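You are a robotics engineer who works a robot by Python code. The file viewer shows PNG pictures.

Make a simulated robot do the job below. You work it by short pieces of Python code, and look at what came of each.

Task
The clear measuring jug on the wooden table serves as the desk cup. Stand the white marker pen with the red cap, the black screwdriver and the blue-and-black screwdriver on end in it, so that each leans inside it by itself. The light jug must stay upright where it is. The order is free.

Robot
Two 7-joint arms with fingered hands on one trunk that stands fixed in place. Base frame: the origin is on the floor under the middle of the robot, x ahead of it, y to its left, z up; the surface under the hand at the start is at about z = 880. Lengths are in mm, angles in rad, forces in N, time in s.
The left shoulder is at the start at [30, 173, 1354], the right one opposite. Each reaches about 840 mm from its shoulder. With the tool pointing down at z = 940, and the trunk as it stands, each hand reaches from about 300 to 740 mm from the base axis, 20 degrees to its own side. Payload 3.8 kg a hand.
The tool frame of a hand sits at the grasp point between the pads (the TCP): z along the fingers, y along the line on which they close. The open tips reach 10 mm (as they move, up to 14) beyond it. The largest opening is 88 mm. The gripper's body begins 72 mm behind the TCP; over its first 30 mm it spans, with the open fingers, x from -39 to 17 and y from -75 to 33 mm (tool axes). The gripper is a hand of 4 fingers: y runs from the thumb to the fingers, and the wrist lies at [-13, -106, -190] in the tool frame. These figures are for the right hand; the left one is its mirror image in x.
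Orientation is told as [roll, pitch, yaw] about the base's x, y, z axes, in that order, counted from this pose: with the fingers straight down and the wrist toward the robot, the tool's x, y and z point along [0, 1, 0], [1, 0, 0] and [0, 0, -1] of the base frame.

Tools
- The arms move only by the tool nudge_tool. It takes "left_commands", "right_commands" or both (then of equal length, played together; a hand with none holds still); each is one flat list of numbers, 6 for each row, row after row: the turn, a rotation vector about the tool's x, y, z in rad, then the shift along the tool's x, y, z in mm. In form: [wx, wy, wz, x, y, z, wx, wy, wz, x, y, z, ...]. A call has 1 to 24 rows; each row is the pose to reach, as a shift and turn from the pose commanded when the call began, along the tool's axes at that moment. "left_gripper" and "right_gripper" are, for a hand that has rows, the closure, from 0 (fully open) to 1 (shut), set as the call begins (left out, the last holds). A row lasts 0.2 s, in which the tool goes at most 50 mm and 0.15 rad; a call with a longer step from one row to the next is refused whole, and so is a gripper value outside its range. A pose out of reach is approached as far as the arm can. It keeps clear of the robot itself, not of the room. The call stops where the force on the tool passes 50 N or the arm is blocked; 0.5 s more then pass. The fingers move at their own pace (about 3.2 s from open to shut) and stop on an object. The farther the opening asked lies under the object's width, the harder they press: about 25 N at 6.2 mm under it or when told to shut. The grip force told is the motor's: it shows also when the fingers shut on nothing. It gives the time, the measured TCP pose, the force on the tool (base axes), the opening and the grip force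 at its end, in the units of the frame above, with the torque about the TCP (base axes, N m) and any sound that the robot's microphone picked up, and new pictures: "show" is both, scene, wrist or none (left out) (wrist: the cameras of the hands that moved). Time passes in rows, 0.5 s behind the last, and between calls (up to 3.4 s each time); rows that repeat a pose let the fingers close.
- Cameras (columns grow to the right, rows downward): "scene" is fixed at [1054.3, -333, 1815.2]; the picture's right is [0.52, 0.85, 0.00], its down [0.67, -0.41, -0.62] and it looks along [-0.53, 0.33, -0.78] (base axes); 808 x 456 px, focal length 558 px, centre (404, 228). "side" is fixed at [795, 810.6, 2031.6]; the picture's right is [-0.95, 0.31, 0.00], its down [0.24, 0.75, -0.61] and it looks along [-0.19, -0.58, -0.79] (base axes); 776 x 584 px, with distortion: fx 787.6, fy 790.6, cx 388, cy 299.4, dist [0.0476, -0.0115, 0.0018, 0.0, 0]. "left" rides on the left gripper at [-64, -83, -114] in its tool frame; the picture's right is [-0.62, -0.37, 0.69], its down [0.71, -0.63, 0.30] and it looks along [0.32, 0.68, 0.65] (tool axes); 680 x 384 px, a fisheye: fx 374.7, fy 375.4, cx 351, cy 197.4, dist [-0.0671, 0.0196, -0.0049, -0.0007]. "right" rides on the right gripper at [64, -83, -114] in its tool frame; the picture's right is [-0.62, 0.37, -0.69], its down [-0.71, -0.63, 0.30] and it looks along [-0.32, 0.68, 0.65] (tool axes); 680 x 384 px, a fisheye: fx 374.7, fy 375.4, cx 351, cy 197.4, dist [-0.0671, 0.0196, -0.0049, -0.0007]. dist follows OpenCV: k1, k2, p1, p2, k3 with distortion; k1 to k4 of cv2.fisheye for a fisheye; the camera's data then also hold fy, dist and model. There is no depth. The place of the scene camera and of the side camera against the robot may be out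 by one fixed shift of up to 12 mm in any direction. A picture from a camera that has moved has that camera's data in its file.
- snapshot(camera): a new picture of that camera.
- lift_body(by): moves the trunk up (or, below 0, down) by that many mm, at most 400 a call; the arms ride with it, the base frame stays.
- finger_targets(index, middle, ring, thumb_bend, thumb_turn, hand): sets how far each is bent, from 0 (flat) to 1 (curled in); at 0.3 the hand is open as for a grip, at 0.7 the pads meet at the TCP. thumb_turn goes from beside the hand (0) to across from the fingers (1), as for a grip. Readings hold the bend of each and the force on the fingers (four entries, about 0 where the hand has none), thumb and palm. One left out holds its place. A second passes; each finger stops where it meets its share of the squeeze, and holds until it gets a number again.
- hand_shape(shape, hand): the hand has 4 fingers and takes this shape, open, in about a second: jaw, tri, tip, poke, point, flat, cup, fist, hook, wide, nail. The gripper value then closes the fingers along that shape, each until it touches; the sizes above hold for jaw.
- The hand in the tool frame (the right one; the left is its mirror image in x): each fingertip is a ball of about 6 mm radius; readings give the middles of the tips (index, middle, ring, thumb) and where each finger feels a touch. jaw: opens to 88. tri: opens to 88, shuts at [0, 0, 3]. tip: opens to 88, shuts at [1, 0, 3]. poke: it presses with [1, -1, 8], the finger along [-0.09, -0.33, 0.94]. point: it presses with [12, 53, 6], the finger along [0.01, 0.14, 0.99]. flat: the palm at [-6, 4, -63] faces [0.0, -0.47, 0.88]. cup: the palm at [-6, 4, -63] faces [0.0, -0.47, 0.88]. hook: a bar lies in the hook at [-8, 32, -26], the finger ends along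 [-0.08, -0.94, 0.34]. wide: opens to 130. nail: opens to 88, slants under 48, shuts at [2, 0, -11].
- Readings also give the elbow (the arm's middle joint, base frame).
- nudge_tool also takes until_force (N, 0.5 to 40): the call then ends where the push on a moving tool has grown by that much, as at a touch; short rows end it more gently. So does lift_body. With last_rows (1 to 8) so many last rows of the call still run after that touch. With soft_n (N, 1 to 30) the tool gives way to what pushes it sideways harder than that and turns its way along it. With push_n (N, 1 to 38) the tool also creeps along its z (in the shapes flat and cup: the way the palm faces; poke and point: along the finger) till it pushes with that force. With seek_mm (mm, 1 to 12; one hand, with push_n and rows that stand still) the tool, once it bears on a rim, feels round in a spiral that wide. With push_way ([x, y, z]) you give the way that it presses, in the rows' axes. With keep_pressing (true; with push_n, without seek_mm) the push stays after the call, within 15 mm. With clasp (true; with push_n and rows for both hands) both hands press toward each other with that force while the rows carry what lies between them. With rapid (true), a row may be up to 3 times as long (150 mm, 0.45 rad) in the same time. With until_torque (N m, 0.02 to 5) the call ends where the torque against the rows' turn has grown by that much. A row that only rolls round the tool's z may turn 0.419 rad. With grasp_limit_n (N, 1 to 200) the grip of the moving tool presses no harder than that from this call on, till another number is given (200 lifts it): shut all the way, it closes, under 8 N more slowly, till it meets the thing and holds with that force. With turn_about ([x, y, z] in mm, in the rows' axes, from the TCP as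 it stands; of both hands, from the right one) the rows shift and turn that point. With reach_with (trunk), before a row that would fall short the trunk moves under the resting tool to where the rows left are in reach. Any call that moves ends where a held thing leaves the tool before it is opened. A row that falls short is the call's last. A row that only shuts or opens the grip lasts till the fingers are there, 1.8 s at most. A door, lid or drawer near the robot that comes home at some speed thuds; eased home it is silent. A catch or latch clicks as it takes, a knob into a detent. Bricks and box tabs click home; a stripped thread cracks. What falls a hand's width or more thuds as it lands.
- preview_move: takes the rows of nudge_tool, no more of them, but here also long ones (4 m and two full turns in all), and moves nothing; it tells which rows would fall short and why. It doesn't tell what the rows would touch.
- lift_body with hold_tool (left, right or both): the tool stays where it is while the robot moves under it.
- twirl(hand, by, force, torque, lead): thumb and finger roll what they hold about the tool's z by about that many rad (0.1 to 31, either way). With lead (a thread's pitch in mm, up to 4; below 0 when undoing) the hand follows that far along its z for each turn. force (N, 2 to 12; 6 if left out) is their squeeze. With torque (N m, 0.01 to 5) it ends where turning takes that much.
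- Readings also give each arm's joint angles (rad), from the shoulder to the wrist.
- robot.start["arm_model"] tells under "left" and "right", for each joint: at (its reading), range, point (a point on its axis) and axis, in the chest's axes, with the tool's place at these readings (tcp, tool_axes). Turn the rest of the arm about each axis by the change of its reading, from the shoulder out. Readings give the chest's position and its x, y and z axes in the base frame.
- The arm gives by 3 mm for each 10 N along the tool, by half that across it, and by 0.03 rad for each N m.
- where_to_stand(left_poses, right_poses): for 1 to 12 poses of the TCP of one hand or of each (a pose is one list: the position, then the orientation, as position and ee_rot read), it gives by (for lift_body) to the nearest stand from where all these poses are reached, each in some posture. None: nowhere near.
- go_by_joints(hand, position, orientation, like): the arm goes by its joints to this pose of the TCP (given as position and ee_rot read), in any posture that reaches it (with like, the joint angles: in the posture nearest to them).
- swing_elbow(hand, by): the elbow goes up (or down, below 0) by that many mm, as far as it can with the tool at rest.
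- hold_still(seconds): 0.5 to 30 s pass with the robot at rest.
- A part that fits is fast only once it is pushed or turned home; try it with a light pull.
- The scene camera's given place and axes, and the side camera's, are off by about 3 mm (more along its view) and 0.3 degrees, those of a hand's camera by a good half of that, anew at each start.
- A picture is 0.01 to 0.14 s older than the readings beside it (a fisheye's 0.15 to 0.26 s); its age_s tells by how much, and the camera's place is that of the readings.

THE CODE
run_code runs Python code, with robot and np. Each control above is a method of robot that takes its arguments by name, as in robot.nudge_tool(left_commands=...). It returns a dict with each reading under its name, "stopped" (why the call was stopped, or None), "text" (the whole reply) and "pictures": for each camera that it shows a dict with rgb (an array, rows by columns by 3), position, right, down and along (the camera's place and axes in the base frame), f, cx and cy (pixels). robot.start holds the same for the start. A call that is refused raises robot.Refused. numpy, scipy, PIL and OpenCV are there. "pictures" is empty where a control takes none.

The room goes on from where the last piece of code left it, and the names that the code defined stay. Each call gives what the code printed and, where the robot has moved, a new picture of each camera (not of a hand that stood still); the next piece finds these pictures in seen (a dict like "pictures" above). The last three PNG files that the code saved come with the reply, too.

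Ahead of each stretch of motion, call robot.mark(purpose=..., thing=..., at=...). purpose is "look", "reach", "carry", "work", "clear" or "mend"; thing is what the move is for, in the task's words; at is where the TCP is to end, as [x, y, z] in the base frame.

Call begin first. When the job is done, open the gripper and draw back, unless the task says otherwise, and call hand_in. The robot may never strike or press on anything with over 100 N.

Request:
begin()

```text
The code runs in /workdir/runs/start0.
t: 0.0
left_position: [501.9, 221.4, 1301.3]
left_ee_rot: [0.001, 0.0, 0.0]
left_contact_force: [0.7, -0.1, 0.3]
left_ft_torque: [0.0, 0.0, -0.03]
left_gripper_width: 87.6
left_grasp_force: 0.1
left_shape: jaw
left_bend: [0.3, 0.3, 0.3, 0.3, 0.97]
left_finger forces: [0.0, 0.0, 0.1, 0.0, 0.0, 0.0]
left_fingertips: [[-5.6, 49.3, 2.0], [8.9, 48.9, 2.4], [23.1, 49.5, 0.2], [0.1, -49.6, 0.9]]
left_joint angles: [-0.059, 0.236, -0.098, 1.998, -0.817, 0.328, 0.559]
left_elbow: [138.2, 273.0, 1640.0]
right_position: [539.4, -233.8, 1224.2]
right_ee_rot: [0.001, 0.0, 0.0]
right_contact_force: [0.4, 0.5, -0.3]
right_ft_torque: [-0.01, 0.02, 0.0]
right_gripper_width: 87.6
right_grasp_force: 0.1
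right_shape: jaw
right_bend: [0.3, 0.3, 0.3, 0.3, 0.97]
right_finger forces: [0.1, 0.0, 0.1, 0.1, 0.0, 0.0]
right_fingertips: [[5.3, 49.0, 1.4], [-9.1, 50.0, 3.1], [-22.3, 50.4, -0.5], [0.0, -50.1, 0.2]]
right_joint angles: [-0.253, 0.499, -0.464, 1.92, -0.103, 0.077, -0.101]
right_elbow: [209.4, -236.1, 1615.8]
trunk travel left (down, up): [-361.0, 229.0]
chest position: [0.8, 0.3, 1353.8]
chest axes: [[1.0, 0.0, -0.0003], [0.0, 1.0, 0.0], [0.0003, 0.0, 1.0]]
at 0 s; pictures: scene, right, left, side
```

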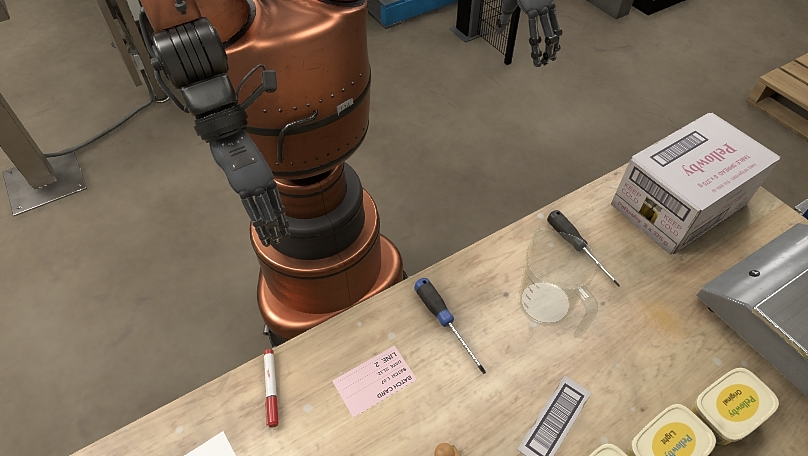

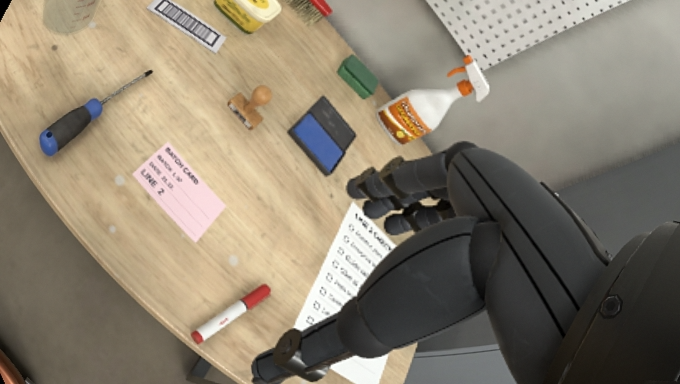

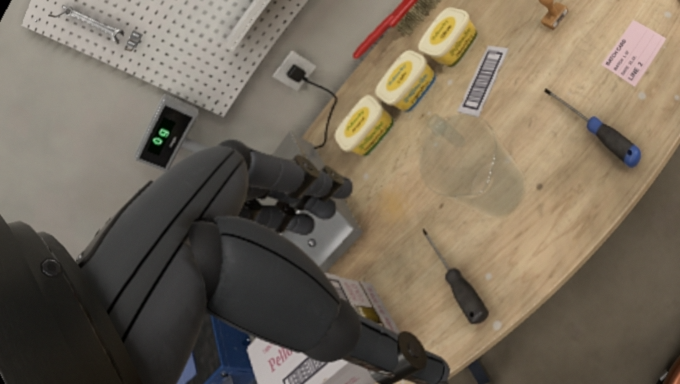

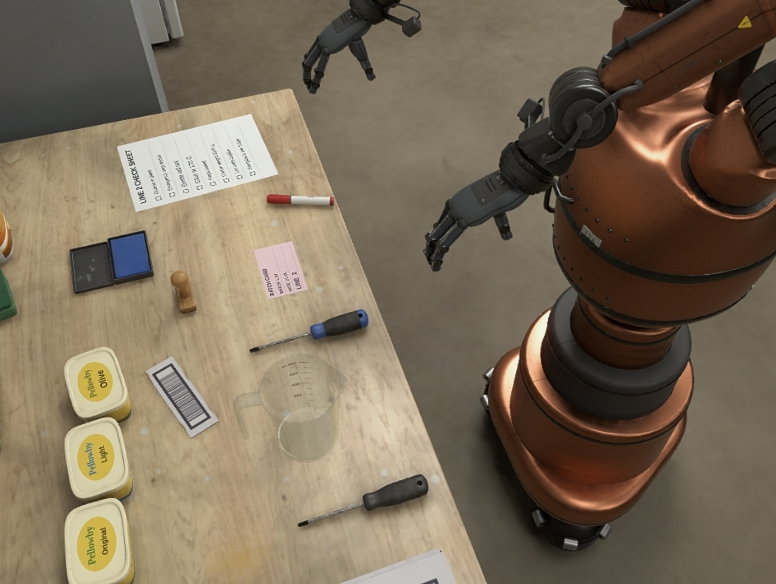

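```python
import cv2, json
from PIL import Image
print(robot.start.keys())
P=robot.start['pictures']
for k,v in P.items(): print(k,{a:b for a,b in v.items() if a!='rgb'})
print(robot.start['arm_model'])
def crop(p,box,s,name):
    im=p['rgb'] if isinstance(p,dict) else p
    x0,y0,x1,y1=box
    c=cv2.resize(np.ascontiguousarray(im[y0:y1,x0:x1]),None,fx=s,fy=s,interpolation=cv2.INTER_CUBIC)
    Image.fromarray(c).save(name)
crop(P['scene'],(490,190,650,350),6,'a.png')
crop(P['side'],(220,290,440,540),4,'b.png')
crop(P['left'],(400,70,660,340),4,'c.png')
```

```text
dict_keys(['stopped', 'text', 't', 'left_position', 'left_ee_rot', 'left_contact_force', 'left_ft_torque', 'left_gripper_width', 'left_grasp_force', 'left_shape', 'left_bend', 'left_finger forces', 'left_fingertips', 'left_joint angles', 'left_elbow', 'right_position', 'right_ee_rot', 'right_contact_force', 'right_ft_torque', 'right_gripper_width', 'right_grasp_force', 'right_shape', 'right_bend', 'right_finger forces', 'right_fingertips', 'right_joint angles', 'right_elbow', 'trunk travel left (down, up)', 'chest position', 'chest axes', 'pictures', 'arm_model'])
scene {'position': array([1054.3, -333. , 1815.2]), 'right': array([0.5231, 0.8523, 0.    ]), 'down': array([ 0.6673, -0.4095, -0.6221]), 'along': array([-0.5302,  0.3254, -0.783 ]), 'f': 558.2, 'cx': 404.0, 'cy': 228.0, 'age_s': 0.121}
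right {'position': array([ 457.1, -170.4, 1340. ]), 'right': array([ 0.3705, -0.6186,  0.6929]), 'down': array([-0.6288, -0.7161, -0.303 ]), 'along': array([ 0.6836, -0.3235, -0.6542]), 'f': 374.7, 'cx': 351.0, 'cy': 197.4, 'fy': 375.4, 'dist': array([-0.0671,  0.0196, -0.0049, -0.0007]), 'model': 'fisheye', 'age_s': 0.228}
left {'position': array([ 418.8,  156.9, 1416.5]), 'right': array([-0.3677, -0.6203, -0.6928]), 'down': array([-0.6299,  0.7142, -0.3051]), 'along': array([ 0.6841,  0.3242, -0.6534]), 'f': 374.7, 'cx': 351.0, 'cy': 197.4, 'fy': 375.4, 'dist': array([-0.0671,  0.0196, -0.0049, -0.0007]), 'model': 'fisheye', 'age_s': 0.171}
side {'position': array([ 795. ,  810.6, 2031.6]), 'right': array([-0.951 ,  0.3091,  0.    ]), 'down': array([ 0.2437,  0.7499, -0.615 ]), 'along': array([-0.1901, -0.5849, -0.7886]), 'f': 787.6, 'cx': 388.0, 'cy': 299.4, 'fy': 790.6, 'dist': array([ 0.0476, -0.0115,  0.0018,  0.    ,  0.    ]), 'model': 'radial', 'age_s': 0.073}
{'left': {'at': [-0.05917, 0.23579, -0.09791, 1.99823, -0.81681, 0.32777, 0.55885], 'range': [[-2.25147, 2.25147], [-1.46608, 2.05949], [-2.56563, 2.56563], [0.03491, 2.56563], [-2.86234, 2.86234], [-2.00713, 2.00713], [-3.00197, 3.00197]], 'point': [[29.7, 119.2, -148.3], [29.6, 173.4, 0.3], [52.2, 204.4, 89.1], [139.2, 275.3, 288.1], [236.1, 268.7, 258.0], [395.5, 234.2, 138.2], [437.6, 234.2, 82.3]], 'axis': [[-0.0003, 0.3429, 0.9394], [0.0592, 0.9377, -0.3423], [-0.2329, -0.3204, -0.9182], [-0.0361, 0.9464, -0.3211], [-0.7879, 0.1707, 0.5916], [0.4235, 0.8478, 0.3193], [-0.602, 0.0, 0.7985]], 'slides': [False, False, False, False, False, False, False], 'tcp': [501.5, 221.6, -51.5], 'tool_axes': [[0.0001, 1.0, 0.0001], [1.0, -0.0001, 0.0002], [0.0002, 0.0001, -1.0]]}, 'right': {'at': [-0.25237, 0.49934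, -0.46496, 1.91986, -0.1035, 0.07645, -0.10175], 'range': [[-2.25147, 2.25147], [-1.46608, 2.05949], [-2.56563, 2.56563], [0.03491, 2.56563], [-2.86234, 2.86234], [-2.00713, 2.00713], [-3.00197, 3.00197]], 'point': [[29.7, -119.2, -148.3], [29.6, -173.5, 0.3], [74.5, -191.7, 84.0], [210.0, -237.0, 262.2], [299.0, -245.0, 213.8], [432.7, -246.6, 61.9], [474.8, -246.6, 6.0]], 'axis': [[0.0003, 0.3429, -0.9394], [-0.2499, 0.9096, 0.332], [0.4635, -0.1887, 0.8658], [0.1578, 0.979, 0.1288], [0.6608, -0.0078, -0.7505], [0.0812, 0.9948, 0.0612], [0.602, 0.0, -0.7985]], 'slides': [False, False, False, False, False, False, False], 'tcp': [538.6, -234.0, -127.9], 'tool_axes': [[0.0001, 1.0, 0.0], [1.0, -0.0001, 0.0002], [0.0002, 0.0, -1.0]]}}
at 0 s; pictures: a.png, b.png, c.png
```

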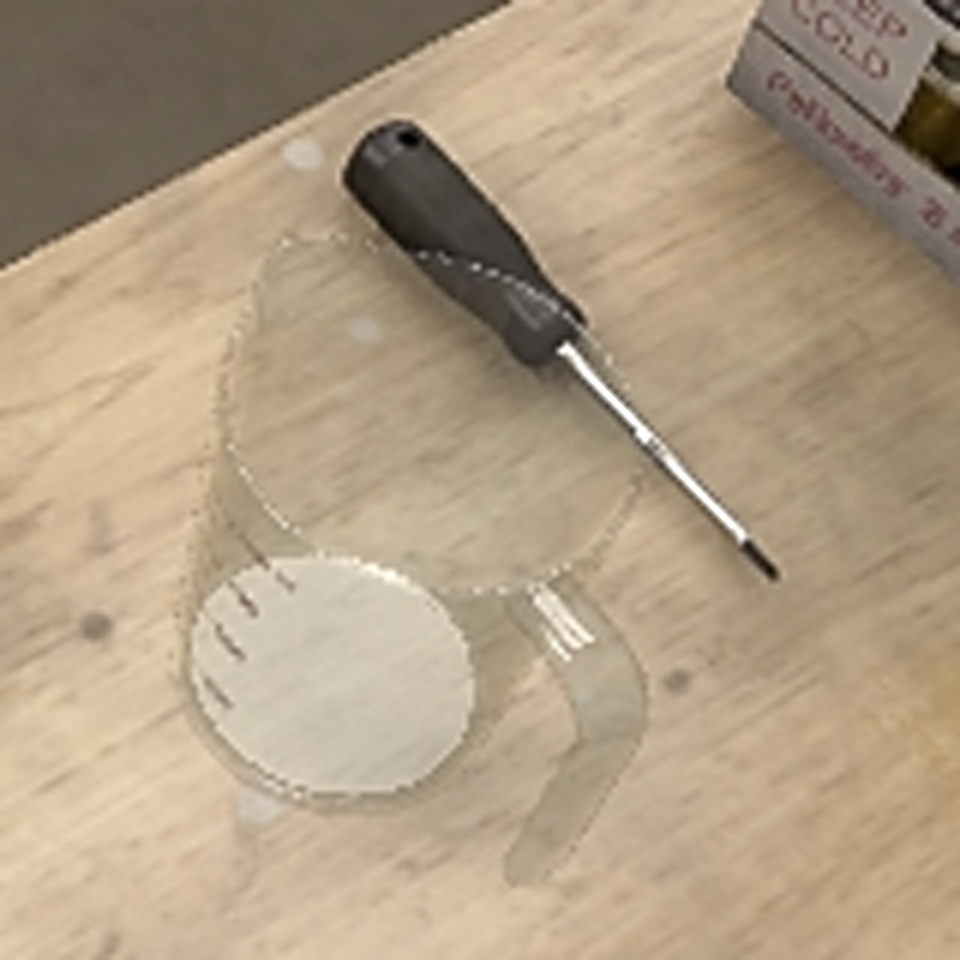

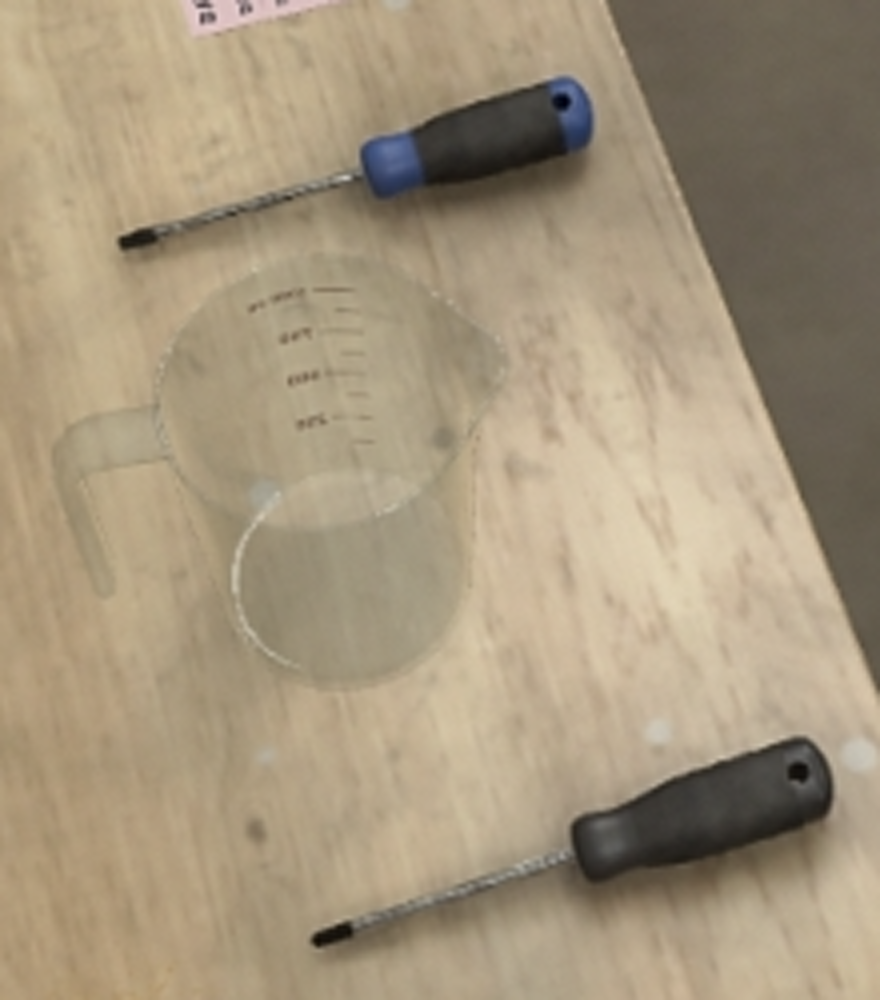

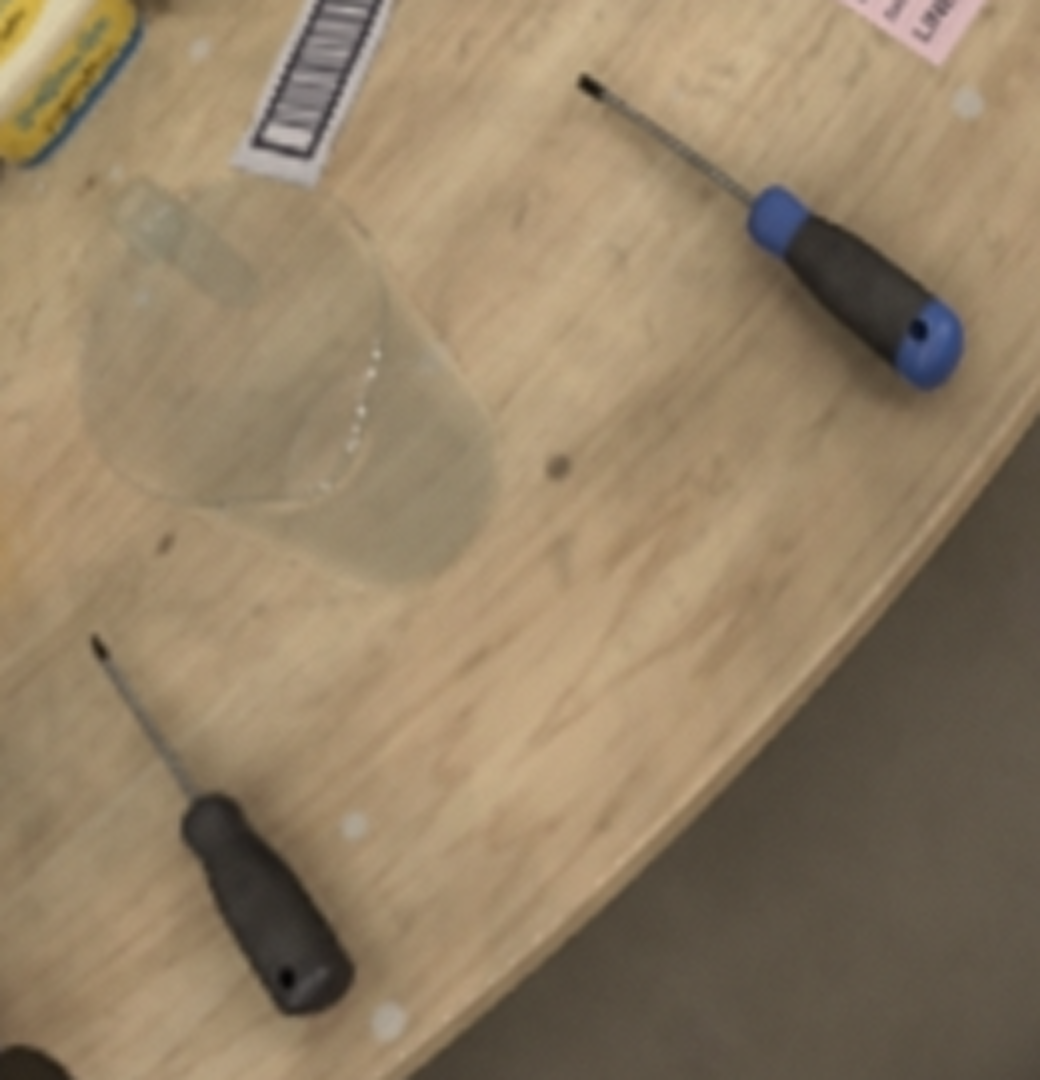

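```python
crop(P['scene'],(240,260,500,440),4,'a.png')
crop(P['side'],(230,170,390,370),5,'b.png')
crop(P['right'],(20,50,300,360),4,'c.png')
```

```text
at 0 s; pictures: a.png, b.png, c.png
```

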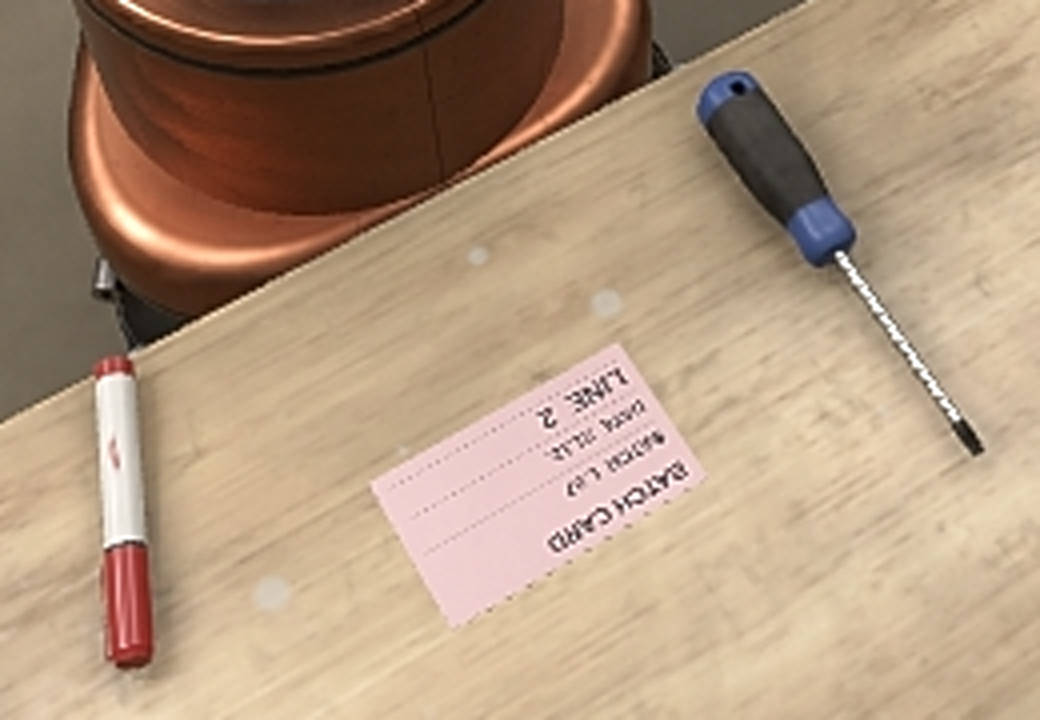

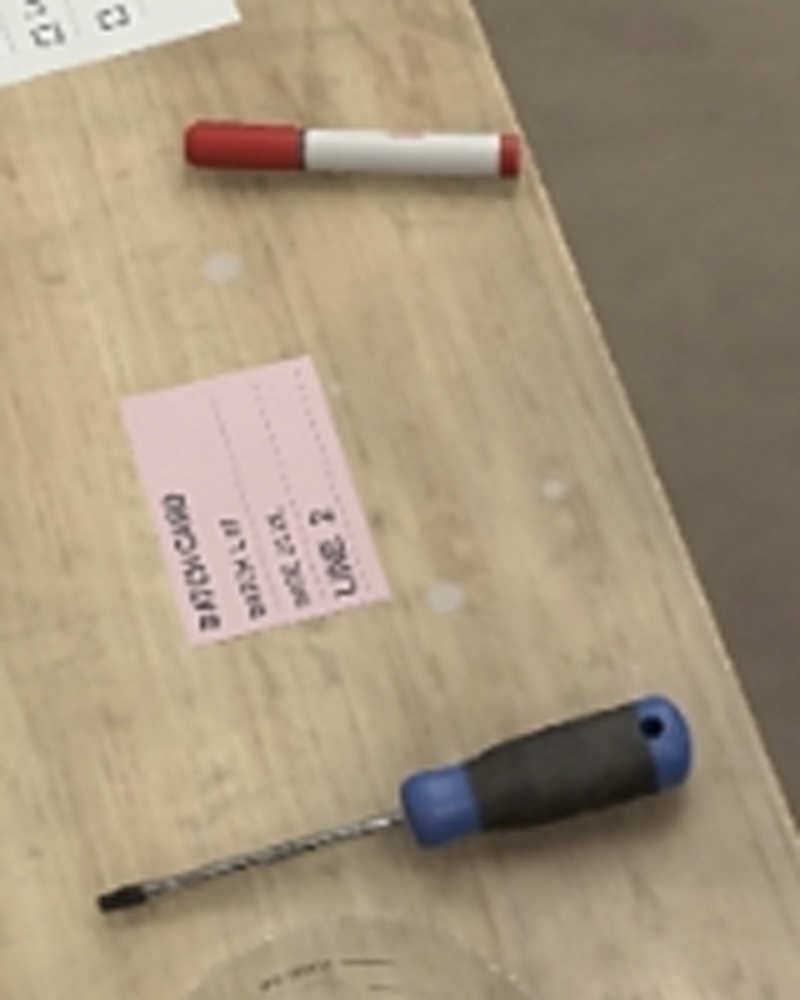

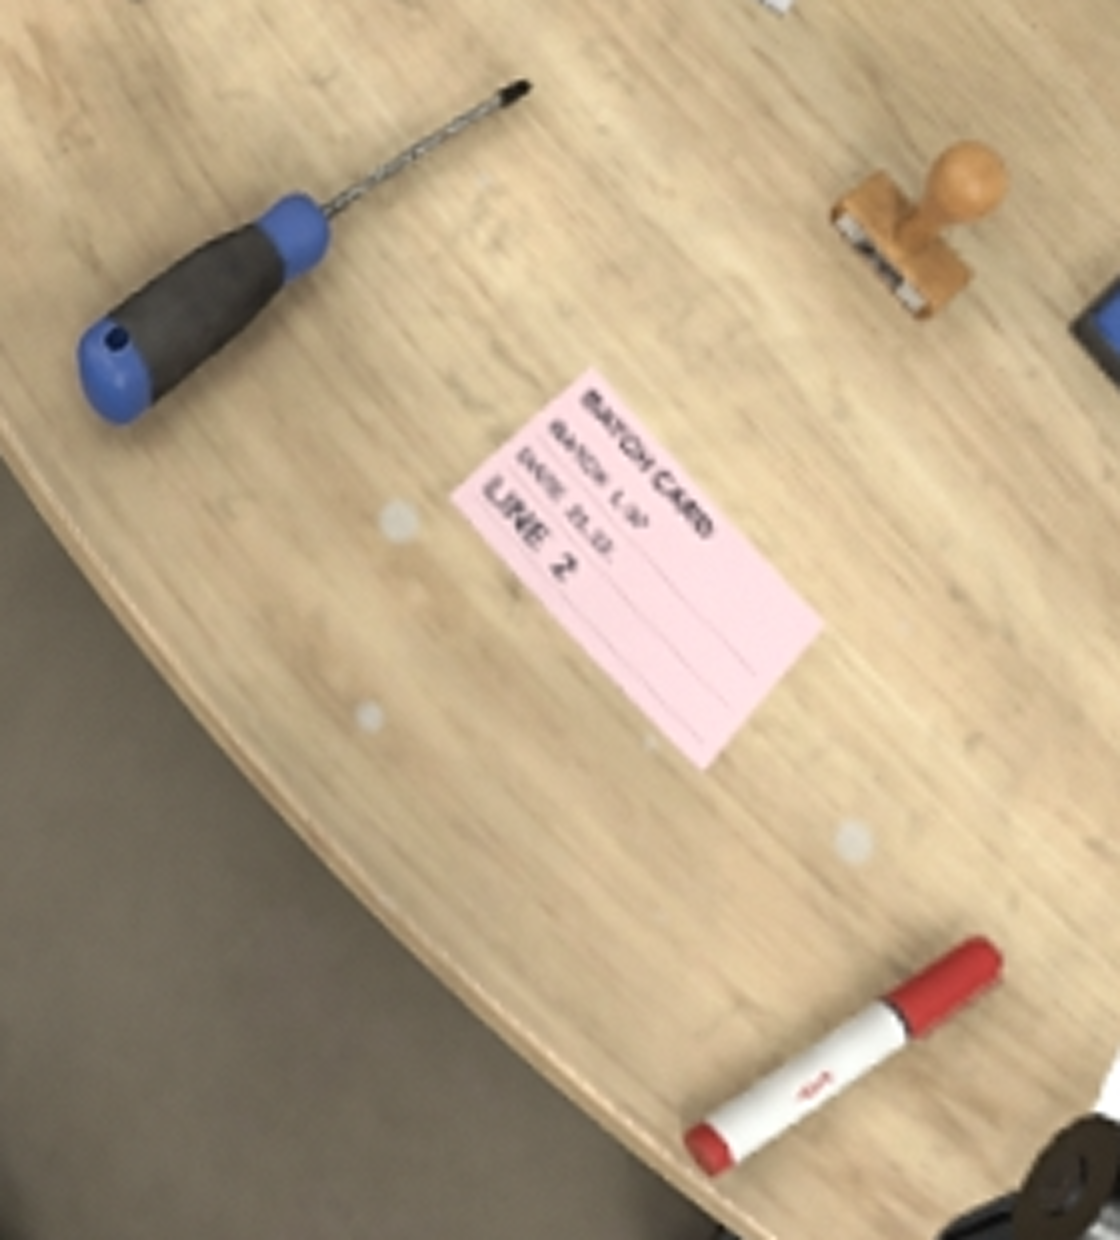

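```python
from scipy.spatial.transform import Rotation as Rot
from scipy.optimize import least_squares
np.set_printoptions(precision=2,suppress=True,linewidth=160)
def camR(c):
    M=np.array([c['right'],c['down'],c['along']],float)
    U,_,V=np.linalg.svd(M); return U@V
def proj(c,X):
    X=np.atleast_2d(np.array(X,float)); q=(X-c['position'])@camR(c).T
    m=c.get('model'); fx=c['f']; fy=c.get('fy',fx)
    if m=='fisheye':
        r=np.hypot(q[:,0],q[:,1])+1e-12; th=np.arctan2(r,q[:,2]); k=c['dist']
        td=th*(1+k[0]*th**2+k[1]*th**4+k[2]*th**6+k[3]*th**8); x=q[:,0]/r*td; y=q[:,1]/r*td
    else:
        x=q[:,0]/q[:,2]; y=q[:,1]/q[:,2]
        if m=='radial':
            k1,k2,p1,p2,k3=c['dist']; r2=x*x+y*y; d=1+k1*r2+k2*r2**2+k3*r2**3
            x,y=x*d+2*p1*x*y+p2*(r2+2*x*x), y*d+p1*(r2+2*y*y)+2*p2*x*y
    return np.c_[fx*x+c['cx'],fy*y+c['cy']]
def ray(c,uv):
    K=np.array([[c['f'],0,c['cx']],[0,c.get('fy',c['f']),c['cy']],[0,0,1.]]); p=np.array([[uv]],float)
    m=c.get('model')
    if m=='fisheye': n=cv2.fisheye.undistortPoints(p,K,np.array(c['dist'],float))[0,0]
    elif m=='radial': n=cv2.undistortPoints(p,K,np.array(c['dist'],float))[0,0]
    else: n=[(uv[0]-c['cx'])/c['f'],(uv[1]-c['cy'])/c['f']]
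    d=camR(c).T@np.array([n[0],n[1],1]); return d/np.linalg.norm(d)
def onz(c,uv,z):
    d=ray(c,uv); return c['position']+d*(z-c['position'][2])/d[2]
def tri(obs):
    A=np.zeros((3,3));b=np.zeros(3)
    for c,uv in obs:
        d=ray(c,uv); M=np.eye(3)-np.outer(d,d); A+=M; b+=M@c['position']
    X=np.linalg.solve(A,b)
    return X,np.array([np.linalg.norm(np.cross(X-c['position'],ray(c,uv))) for c,uv in obs])
sa=lambda u,v:('scene',(490+u/6,190+v/6)); sb=lambda u,v:('scene',(240+u/4,260+v/4))
da=lambda u,v:('side',(220+u/4,290+v/4)); db=lambda u,v:('side',(230+u/5,170+v/5))
la=lambda u,v:('left',(400+u/4,70+v/4)); ra=lambda u,v:('right',(20+u/4,50+v/4))
tab={'c1':[sb(619,344),db(391,598),ra(450,497),la(940,66)],
'c2':[sb(370,483),db(309,354),ra(704,771)],
'c3':[sb(455,630),db(121,402),ra(826,624)],
'c4':[sb(708,480),db(194,647),ra(592,366)],
's1':[sb(606,303),db(445,598),ra(399,521),la(967,102)],
's2':[sb(478,256),db(553,490),ra(369,717)],
's3':[sb(272,594),db(222,267),ra(853,842)],
's4':[sa(303,154),da(858,753),la(388,1021)],
's5':[sa(365,329),da(657,733),la(354,826)],
's6':[sa(95,626),da(442,438),la(558,466)],
's7':[sa(677,682),da(256,830),la(165,544)]}
oth={'blue_tip':[sb(979,453),db(99,905),ra(530,86),la(580,78)],
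'blue_neck':[sb(838,254),db(404,819),ra(325,212),la(755,204)],
'blue_hole':[sb(738,88),db(652,727),ra(117,339),la(919,329)],
'blk_tip':[sa(777,578),da(312,941),la(94,636)],
'blk_neck':[sa(562,345),da(575,855),la(197,799)],
'blk_hole':[sa(408,138),da(798,772),la(287,978)],
'mk_cap':[sb(130,664),db(185,144),ra(995,951)],
'mk_end':[sb(114,360),db(520,157),ra(702,1154)]}
for k,v in {**tab,**oth}.items():
    print(k,*tri([(P[c],uv) for c,uv in v]), [onz(P[c],uv,880)[:2] for c,uv in v] if k in tab else '')
```

```text
c1 [ 652.36 -106.69  887.17] [2.23 0.88 2.87 1.08] [array([ 647.48, -103.2 ]), array([ 652.24, -111.81]), array([ 655.98, -108.56]), array([ 655.38, -109.04])]
c2 [ 652.61 -232.43  889.73] [0.93 0.99 0.88] [array([ 647.54, -230.8 ]), array([ 652.28, -240.59]), array([ 656.72, -234.67])]
c3 [ 727.59 -231.87  888.04] [1.17 0.69 1.38] [array([ 724.35, -229.85]), array([ 727.72, -238.71]), array([ 732.14, -234.35])]
c4 [ 727.26 -106.78  887.1 ] [1.61 0.66 1.79] [array([ 724.05, -103.48]), array([ 727.34, -111.89]), array([ 731.37, -107.61])]
s1 [ 632.79 -100.64  887.3 ] [2.82 1.39 2.99 1.82] [array([626.49, -97.64]), array([ 633.03, -105.56]), array([ 636.12, -102.52]), array([ 636.14, -102.27])]
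s2 [ 580.38 -139.18  888.08] [2.21 1.93 2.05] [array([ 573.92, -136.46]), array([ 580.16, -143.81]), array([ 583.31, -140.58])]
s3 [ 674.13 -289.06  888.09] [0.77 0.96 0.45] [array([ 670.03, -288.91]), array([ 674.25, -296.82]), array([ 677.63, -290.83])]
s4 [556.79 318.66 890.1 ] [3.55 3.41 1.89] [array([547.28, 327.02]), array([557.6 , 316.63]), array([559.83, 319.82])]
s5 [628.08 286.28 889.19] [3.63 3.8  1.84] [array([619.8, 293.7]), array([630.15, 284.25]), array([631.58, 286.6 ])]
s6 [673.36 133.51 889.73] [2.77 3.2  0.81] [array([666.34, 138.73]), array([675.41, 129.12]), array([677.6 , 132.38])]
s7 [786.65 277.72 889.48] [2.84 3.23 1.78] [array([781.04, 285.39]), array([789.7 , 274.36]), array([792.15, 278.18])]
blue_tip [782.45  -1.86 891.34] [3.99 2.   4.35 1.25] 
blue_neck [674.59  -0.66 900.12] [4.3  2.27 5.17 1.93] 
blue_hole [583.07   1.94 917.98] [3.83 1.41 4.28 1.36] 
blk_tip [776.8  328.42 894.49] [3.5  3.44 3.04] 
blk_neck [675.66 328.81 904.03] [4.32 4.1  3.51] 
blk_hole [587.34 332.12 921.25] [3.7  3.53 2.28] 
mk_cap [ 674.88 -350.62  898.81] [1.58 0.62 1.1 ] 
mk_end [ 548.01 -302.94  900.28] [2.74 2.42 2.06]
at 0 s; pictures: none, as the robot has not moved
```

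```python
R0=np.array([[0,1,0],[1,0,0],[0,0,-1.]]).T
def RR(rpy): return Rot.from_euler('xyz',rpy).as_matrix()@R0
def rpy(R): return Rot.from_matrix(R@R0.T).as_euler('xyz')
def tips(st,h): return np.array(st[h+'_position'])+np.array(st[h+'_fingertips'])@RR(st[h+'_ee_rot']).T
def overlay(c,pts,box,s,name=None,lines=(),r=2):
    x0,y0,x1,y1=box
    im=cv2.resize(np.ascontiguousarray(c['rgb'][y0:y1,x0:x1]),None,fx=s,fy=s,interpolation=cv2.INTER_CUBIC)
    if len(pts):
        for u,v in (proj(c,pts)-[x0,y0])*s: cv2.circle(im,(int(u),int(v)),r,(255,0,0),-1)
    for L in lines:
        q=((proj(c,L)-[x0,y0])*s).astype(np.int32); cv2.polylines(im,[q],False,(0,200,255),1,cv2.LINE_AA)
    if name: Image.fromarray(im).save(name)
    return im
st=robot.start
T=np.r_[tips(st,'left'),tips(st,'right')]
a=overlay(P['side'],T,(290,30,390,110),7); b=overlay(P['side'],T,(415,200,515,280),7)
c=overlay(P['scene'],T,(220,180,320,260),7); d=overlay(P['scene'],T,(490,0,590,80),7)
Image.fromarray(np.r_[np.c_['1',a,b],np.c_['1',c,d]]).save('a.png')
a=overlay(P['left'],T[:4],(220,130,480,384),3); b=overlay(P['right'],T[4:],(220,130,480,384),3)
Image.fromarray(np.concatenate([a,b],1)).save('b.png')
```

```text
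at 0 s; pictures: a.png, b.png
```

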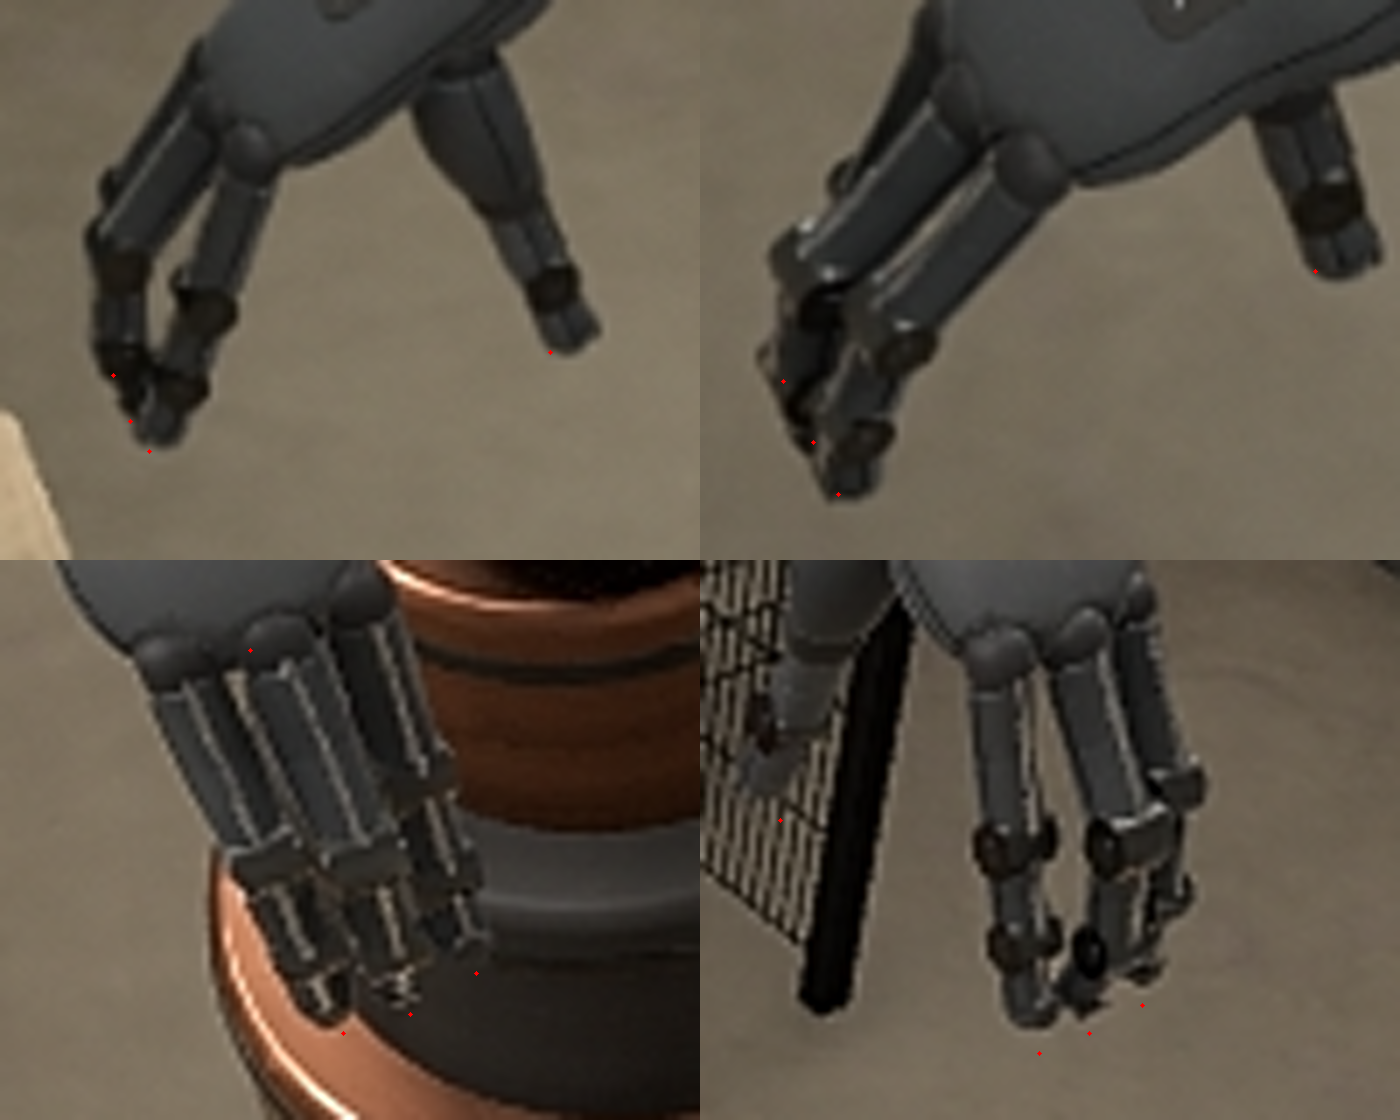

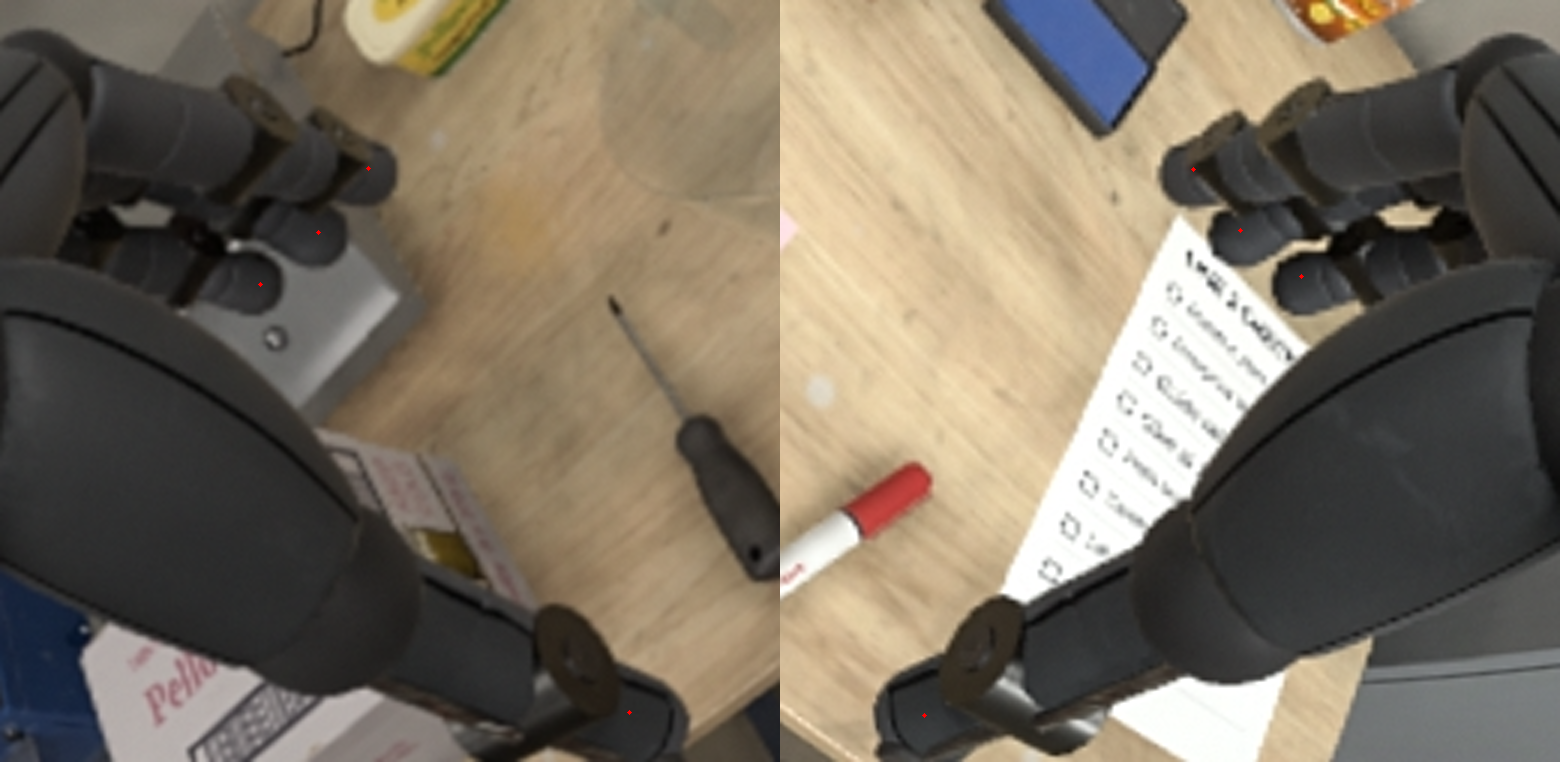

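```python
known=[('side',(290+158/7,30+427/7),T[4]),('side',(290+568/7,30+331/7),T[7]),
('side',(415+(851-700)/7,200+474/7),T[2]),('side',(415+(1337-700)/7,200+253/7),T[3]),
('scene',(220+324/7,180+(1000-560)/7),T[6]),('scene',(220+394/7,180+(985-560)/7),T[5]),('scene',(220+461/7,180+(938-560)/7),T[4]),
('scene',(490+(1031-700)/7,(1006-560)/7),T[0]),('scene',(490+(1080-700)/7,(992-560)/7),T[1]),('scene',(490+(768-700)/7,(775-560)/7),T[3])]
cams=['scene','side','left','right']
def adj(c,p):
    d=dict(c); d['position']=c['position']+p[:3]; R=Rot.from_rotvec(p[3:6]).as_matrix()
    for k in('right','down','along'): d[k]=R@c[k]
    return d
names=list(tab)+list(oth); allp={**tab,**oth}
X0=np.array([tri([(P[c],uv) for c,uv in allp[k]])[0] for k in names])
def res(x):
    C={c:adj(P[c],x[6*i:6*i+6]) for i,c in enumerate(cams)}; zt=x[24]; X=x[25:].reshape(-1,3); r=[]
    for k,Xk in zip(names,X):
        for c,uv in allp[k]: r+=list((proj(C[c],Xk)[0]-uv)/(0.4 if k in tab else 1.2))
        if k in tab: r.append((Xk[2]-zt)/0.2)
    for c,uv,Xk in known: r+=list((proj(C[c],Xk)[0]-uv)/1.0)
    for i,c in enumerate(cams):
        r+=list(x[6*i:6*i+3]/(8 if i<2 else 2)); r+=list(x[6*i+3:6*i+6]/(0.005 if i<2 else 0.003))
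    return np.array(r)
s=least_squares(res,np.r_[np.zeros(24),885,X0.ravel()],x_scale='jac')
CA={c:s.x[6*i:6*i+6] for i,c in enumerate(cams)}
for c in cams: print(c,CA[c][:3],CA[c][3:]*1000)
ZT=s.x[24]; print(ZT,s.cost,len(s.fun))
XP=dict(zip(names,s.x[25:].reshape(-1,3)))
for k in names: print(k,XP[k])
C={c:adj(P[c],CA[c]) for c in cams}
rim=[sa(228,440),sa(262,505),sa(322,553),sa(395,577),sa(478,592),sa(580,560),sa(636,490),sa(610,360),sa(540,298),sa(475,267),sa(225,380),
da(157,400),da(165,455),da(172,345),da(250,270),da(330,252),da(380,515),da(320,526),da(440,478),
la(80,370),la(105,460),la(190,505),la(385,300),la(345,210),la(95,280)]
base=[sa(183,670),sa(215,755),sa(330,812),sa(430,790),da(340,690),da(420,665),da(468,590),da(260,658),la(497,470),la(470,550),la(410,585)]
def circ(c,r,z,n=90):
    t=np.linspace(0,2*np.pi,n); return np.c_[c[0]+r*np.cos(t),c[1]+r*np.sin(t),np.full(n,z)]
def rj(x):
    return [np.linalg.norm(onz(C[c],uv,x[3])[:2]-x[:2])-x[2] for c,uv in rim]+[np.linalg.norm(onz(C[c],uv,ZT+1)[:2]-x[:2])-x[4] for c,uv in base]
j=least_squares(rj,[720,180,55,1030,45]); print(j.x,j.fun); J=j.x
L=[circ(J,J[2],J[3]),circ(J,J[4],ZT)]
a=overlay(C['scene'],[],(490,200,630,340),4,lines=L); b=overlay(C['side'],[],(220,335,360,475),4,lines=L); c=overlay(C['left'],[],(400,90,540,230),4,lines=L)
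Image.fromarray(np.concatenate([a,b,c],1)).save('a.png')
```

```text
scene [-0.18 -0.2  -5.55] [-2.51 -4.35 -4.93]
side [ 1.51 -0.8  -4.87] [1.39 2.21 3.61]
left [ 0.8   0.34 -1.67] [0.36 0.21 1.17]
right [-0.42  1.35  1.13] [ 1.37  0.2  -0.13]
880.854863292211 16.929356287605895 179
c1 [ 655.6  -106.4   880.84]
c2 [ 655.98 -232.74  880.92]
c3 [ 731.4  -232.02  880.86]
c4 [ 731.03 -105.92  880.83]
s1 [ 635.88 -100.35  880.84]
s2 [ 583.22 -138.57  880.83]
s3 [ 677.5  -289.44  880.83]
s4 [559.68 319.51 880.88]
s5 [631.47 286.93 880.82]
s6 [677.04 133.29 880.87]
s7 [790.66 278.28 880.87]
blue_tip [786.11  -1.04 885.49]
blue_neck [678.08   0.2  894.26]
blue_hole [585.89   2.79 911.89]
blk_tip [780.73 329.26 885.96]
blk_neck [679.3  329.86 895.19]
blk_hole [590.47 333.02 912.65]
mk_cap [ 678.35 -351.51  891.75]
mk_end [ 550.74 -303.82  892.67]
[ 730.75  184.68   59.15 1026.65   48.77] [ 0.08  1.25  0.66 -1.81 -0.14 -0.42 -0.03 -0.4  -1.52 -1.21 -1.19 -0.15  1.42 -0.55  0.46  0.93 -0.   -1.43  1.22 -1.31 -0.24  0.69  1.13 -0.58  3.14 -2.5
  0.43  0.21 -0.86  0.87  1.02  0.4  -0.26 -0.83  1.86 -0.33]
at 0 s; pictures: a.png
```

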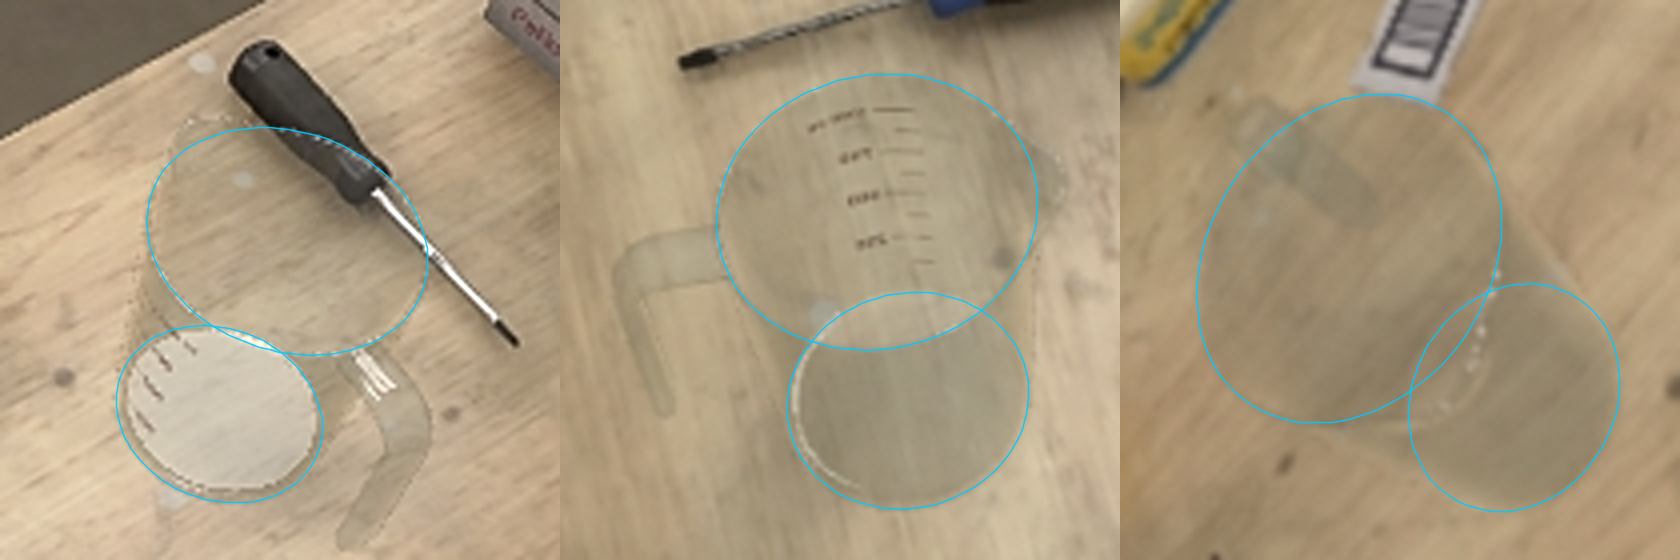

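```python
def tool2w(st,h,p):
    p=np.atleast_2d(np.array(p,float)).copy()
    if h=='left': p[:,0]*=-1
    return np.array(st[h+'_position'])+p@RR(st[h+'_ee_rot']).T
rs=lambda u,v:('right','side',(290+u/7,30+v/7)); rc=lambda u,v:('right','scene',(220+u/7,180+(v-560)/7))
ls=lambda u,v:('left','side',(415+(u-700)/7,200+v/7)); lc=lambda u,v:('left','scene',(490+(u-700)/7,(v-560)/7))
rh=lambda u,v:('right','right',(220+(u-780)/3,130+v/3))
H={'iM':[rs(243,150),rc(365,592),lc(1000,657)],'mM':[rs(200,108),rc(277,640),ls(945,100),lc(1080,635)],'rM':[rc(163,662),ls(1032,170),lc(1135,595)],
'iP':[rs(205,298),rc(420,785),lc(1015,848),rh(1305,140)],'mP':[rs(120,262),rc(365,865),ls(810,285),lc(1130,848)],'rP':[rc(265,865),ls(890,330),lc(1175,790)],
'iD':[rs(180,380),lc(1022,945),rh(1228,160)],'tI':[rs(552,283),ls(1325,200),lc(785,730),rh(1010,700)],'tM':[rs(505,200),lc(815,640),rh(1210,590)]}
for k,v in H.items():
    s=least_squares(lambda p:np.concatenate([proj(C[c],tool2w(st,h,p))[0]-uv for h,c,uv in v]),[0,0,-30.]); print(k,s.x,np.abs(s.fun).max())
# box corners
for uv in [(611,203),(672,254),(746,205)]: print('box foot',onz(C['scene'],uv,ZT))
f=onz(C['scene'],(611,203),ZT)
for z in range(960,1060,10): print(z,proj(C['scene'],[f[0],f[1],z]),proj(C['side'],[f[0],f[1],z]))
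print('edge',[onz(C['side'],uv,ZT) for uv in [(291,89),(390,340),(486,583)]])
print('blue end',onz(C['side'],db(691,740)[1],897),onz(C['side'],db(560,714)[1],897),onz(C['side'],db(582,812)[1],897))
print('blue w scene',onz(C['scene'],sb(730,165)[1],897),onz(C['scene'],sb(790,130)[1],897))
print('blk end',onz(C['side'],da(832,776)[1],897),onz(C['side'],da(712,763)[1],897),onz(C['side'],da(735,848)[1],897))
print('mk',onz(C['side'],db(440,131)[1],890),onz(C['side'],db(440,176)[1],890),onz(C['side'],db(240,121)[1],890),onz(C['side'],db(240,170)[1],890))
print('mk r',onz(C['right'],ra(780,1073)[1],890),onz(C['right'],ra(805,1114)[1],890))
crop(P['side'],(280,0,640,290),4,'a.png'); crop(P['scene'],(130,0,400,260),4,'b.png')
```

```text
iM [ 10.6   25.97 -71.01] 0.43525827322713084
mM [ -7.42  30.61 -71.73] 0.9547698647285756
rM [-26.71  23.5  -71.49] 0.46428341813501106
iP [  8.7   36.7  -30.14] 2.1177209404941806
mP [ -8.85  53.4  -34.91] 0.5172302413323564
rP [-25.41  46.54 -38.84] 0.7369580192536773
iD [  7.65  43.89 -10.77] 1.036912574843484
tI [  0.06 -46.5  -13.51] 0.7239740080727373
tM [  3.89 -35.35 -41.99] 0.780706640607491
box foot [613.73 474.79 880.85]
box foot [779.49 481.49 880.85]
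box foot [773.65 721.63 880.85]
960 [[622.08 178.17]] [[438.98 566.71]]
970 [[623.57 174.84]] [[439.37 564.06]]
980 [[625.07 171.47]] [[439.77 561.38]]
990 [[626.6  168.05]] [[440.17 558.65]]
1000 [[628.15 164.59]] [[440.58 555.89]]
1010 [[629.72 161.07]] [[441.   553.08]]
1020 [[631.31 157.5 ]] [[441.42 550.23]]
1030 [[632.92 153.89]] [[441.85 547.34]]
1040 [[634.56 150.22]] [[442.28 544.41]]
1050 [[636.22 146.5 ]] [[442.72 541.42]]
edge [array([ 546.81, -693.75,  880.85]), array([545.35,  48.5 , 880.85]), array([543.9 , 491.95, 880.85])]
blue end [571.32   2.04 897.  ] [612.72 -23.32 897.  ] [617.    20.43 897.  ]
blue w scene [612.05 -17.67 897.  ] [610.99  17.12 897.  ]
blk end [575.62 331.85 897.  ] [617.81 312.83 897.  ] [620.25 347.93 897.  ]
mk [ 577.77 -328.08  890.  ] [ 584.24 -303.42  890.  ] [ 653.89 -358.19  890.  ] [ 660.14 -331.    890.  ]
mk r [ 591.3  -311.51  890.  ] [ 585.83 -326.26  890.  ]
at 0 s; pictures: a.png, b.png
```

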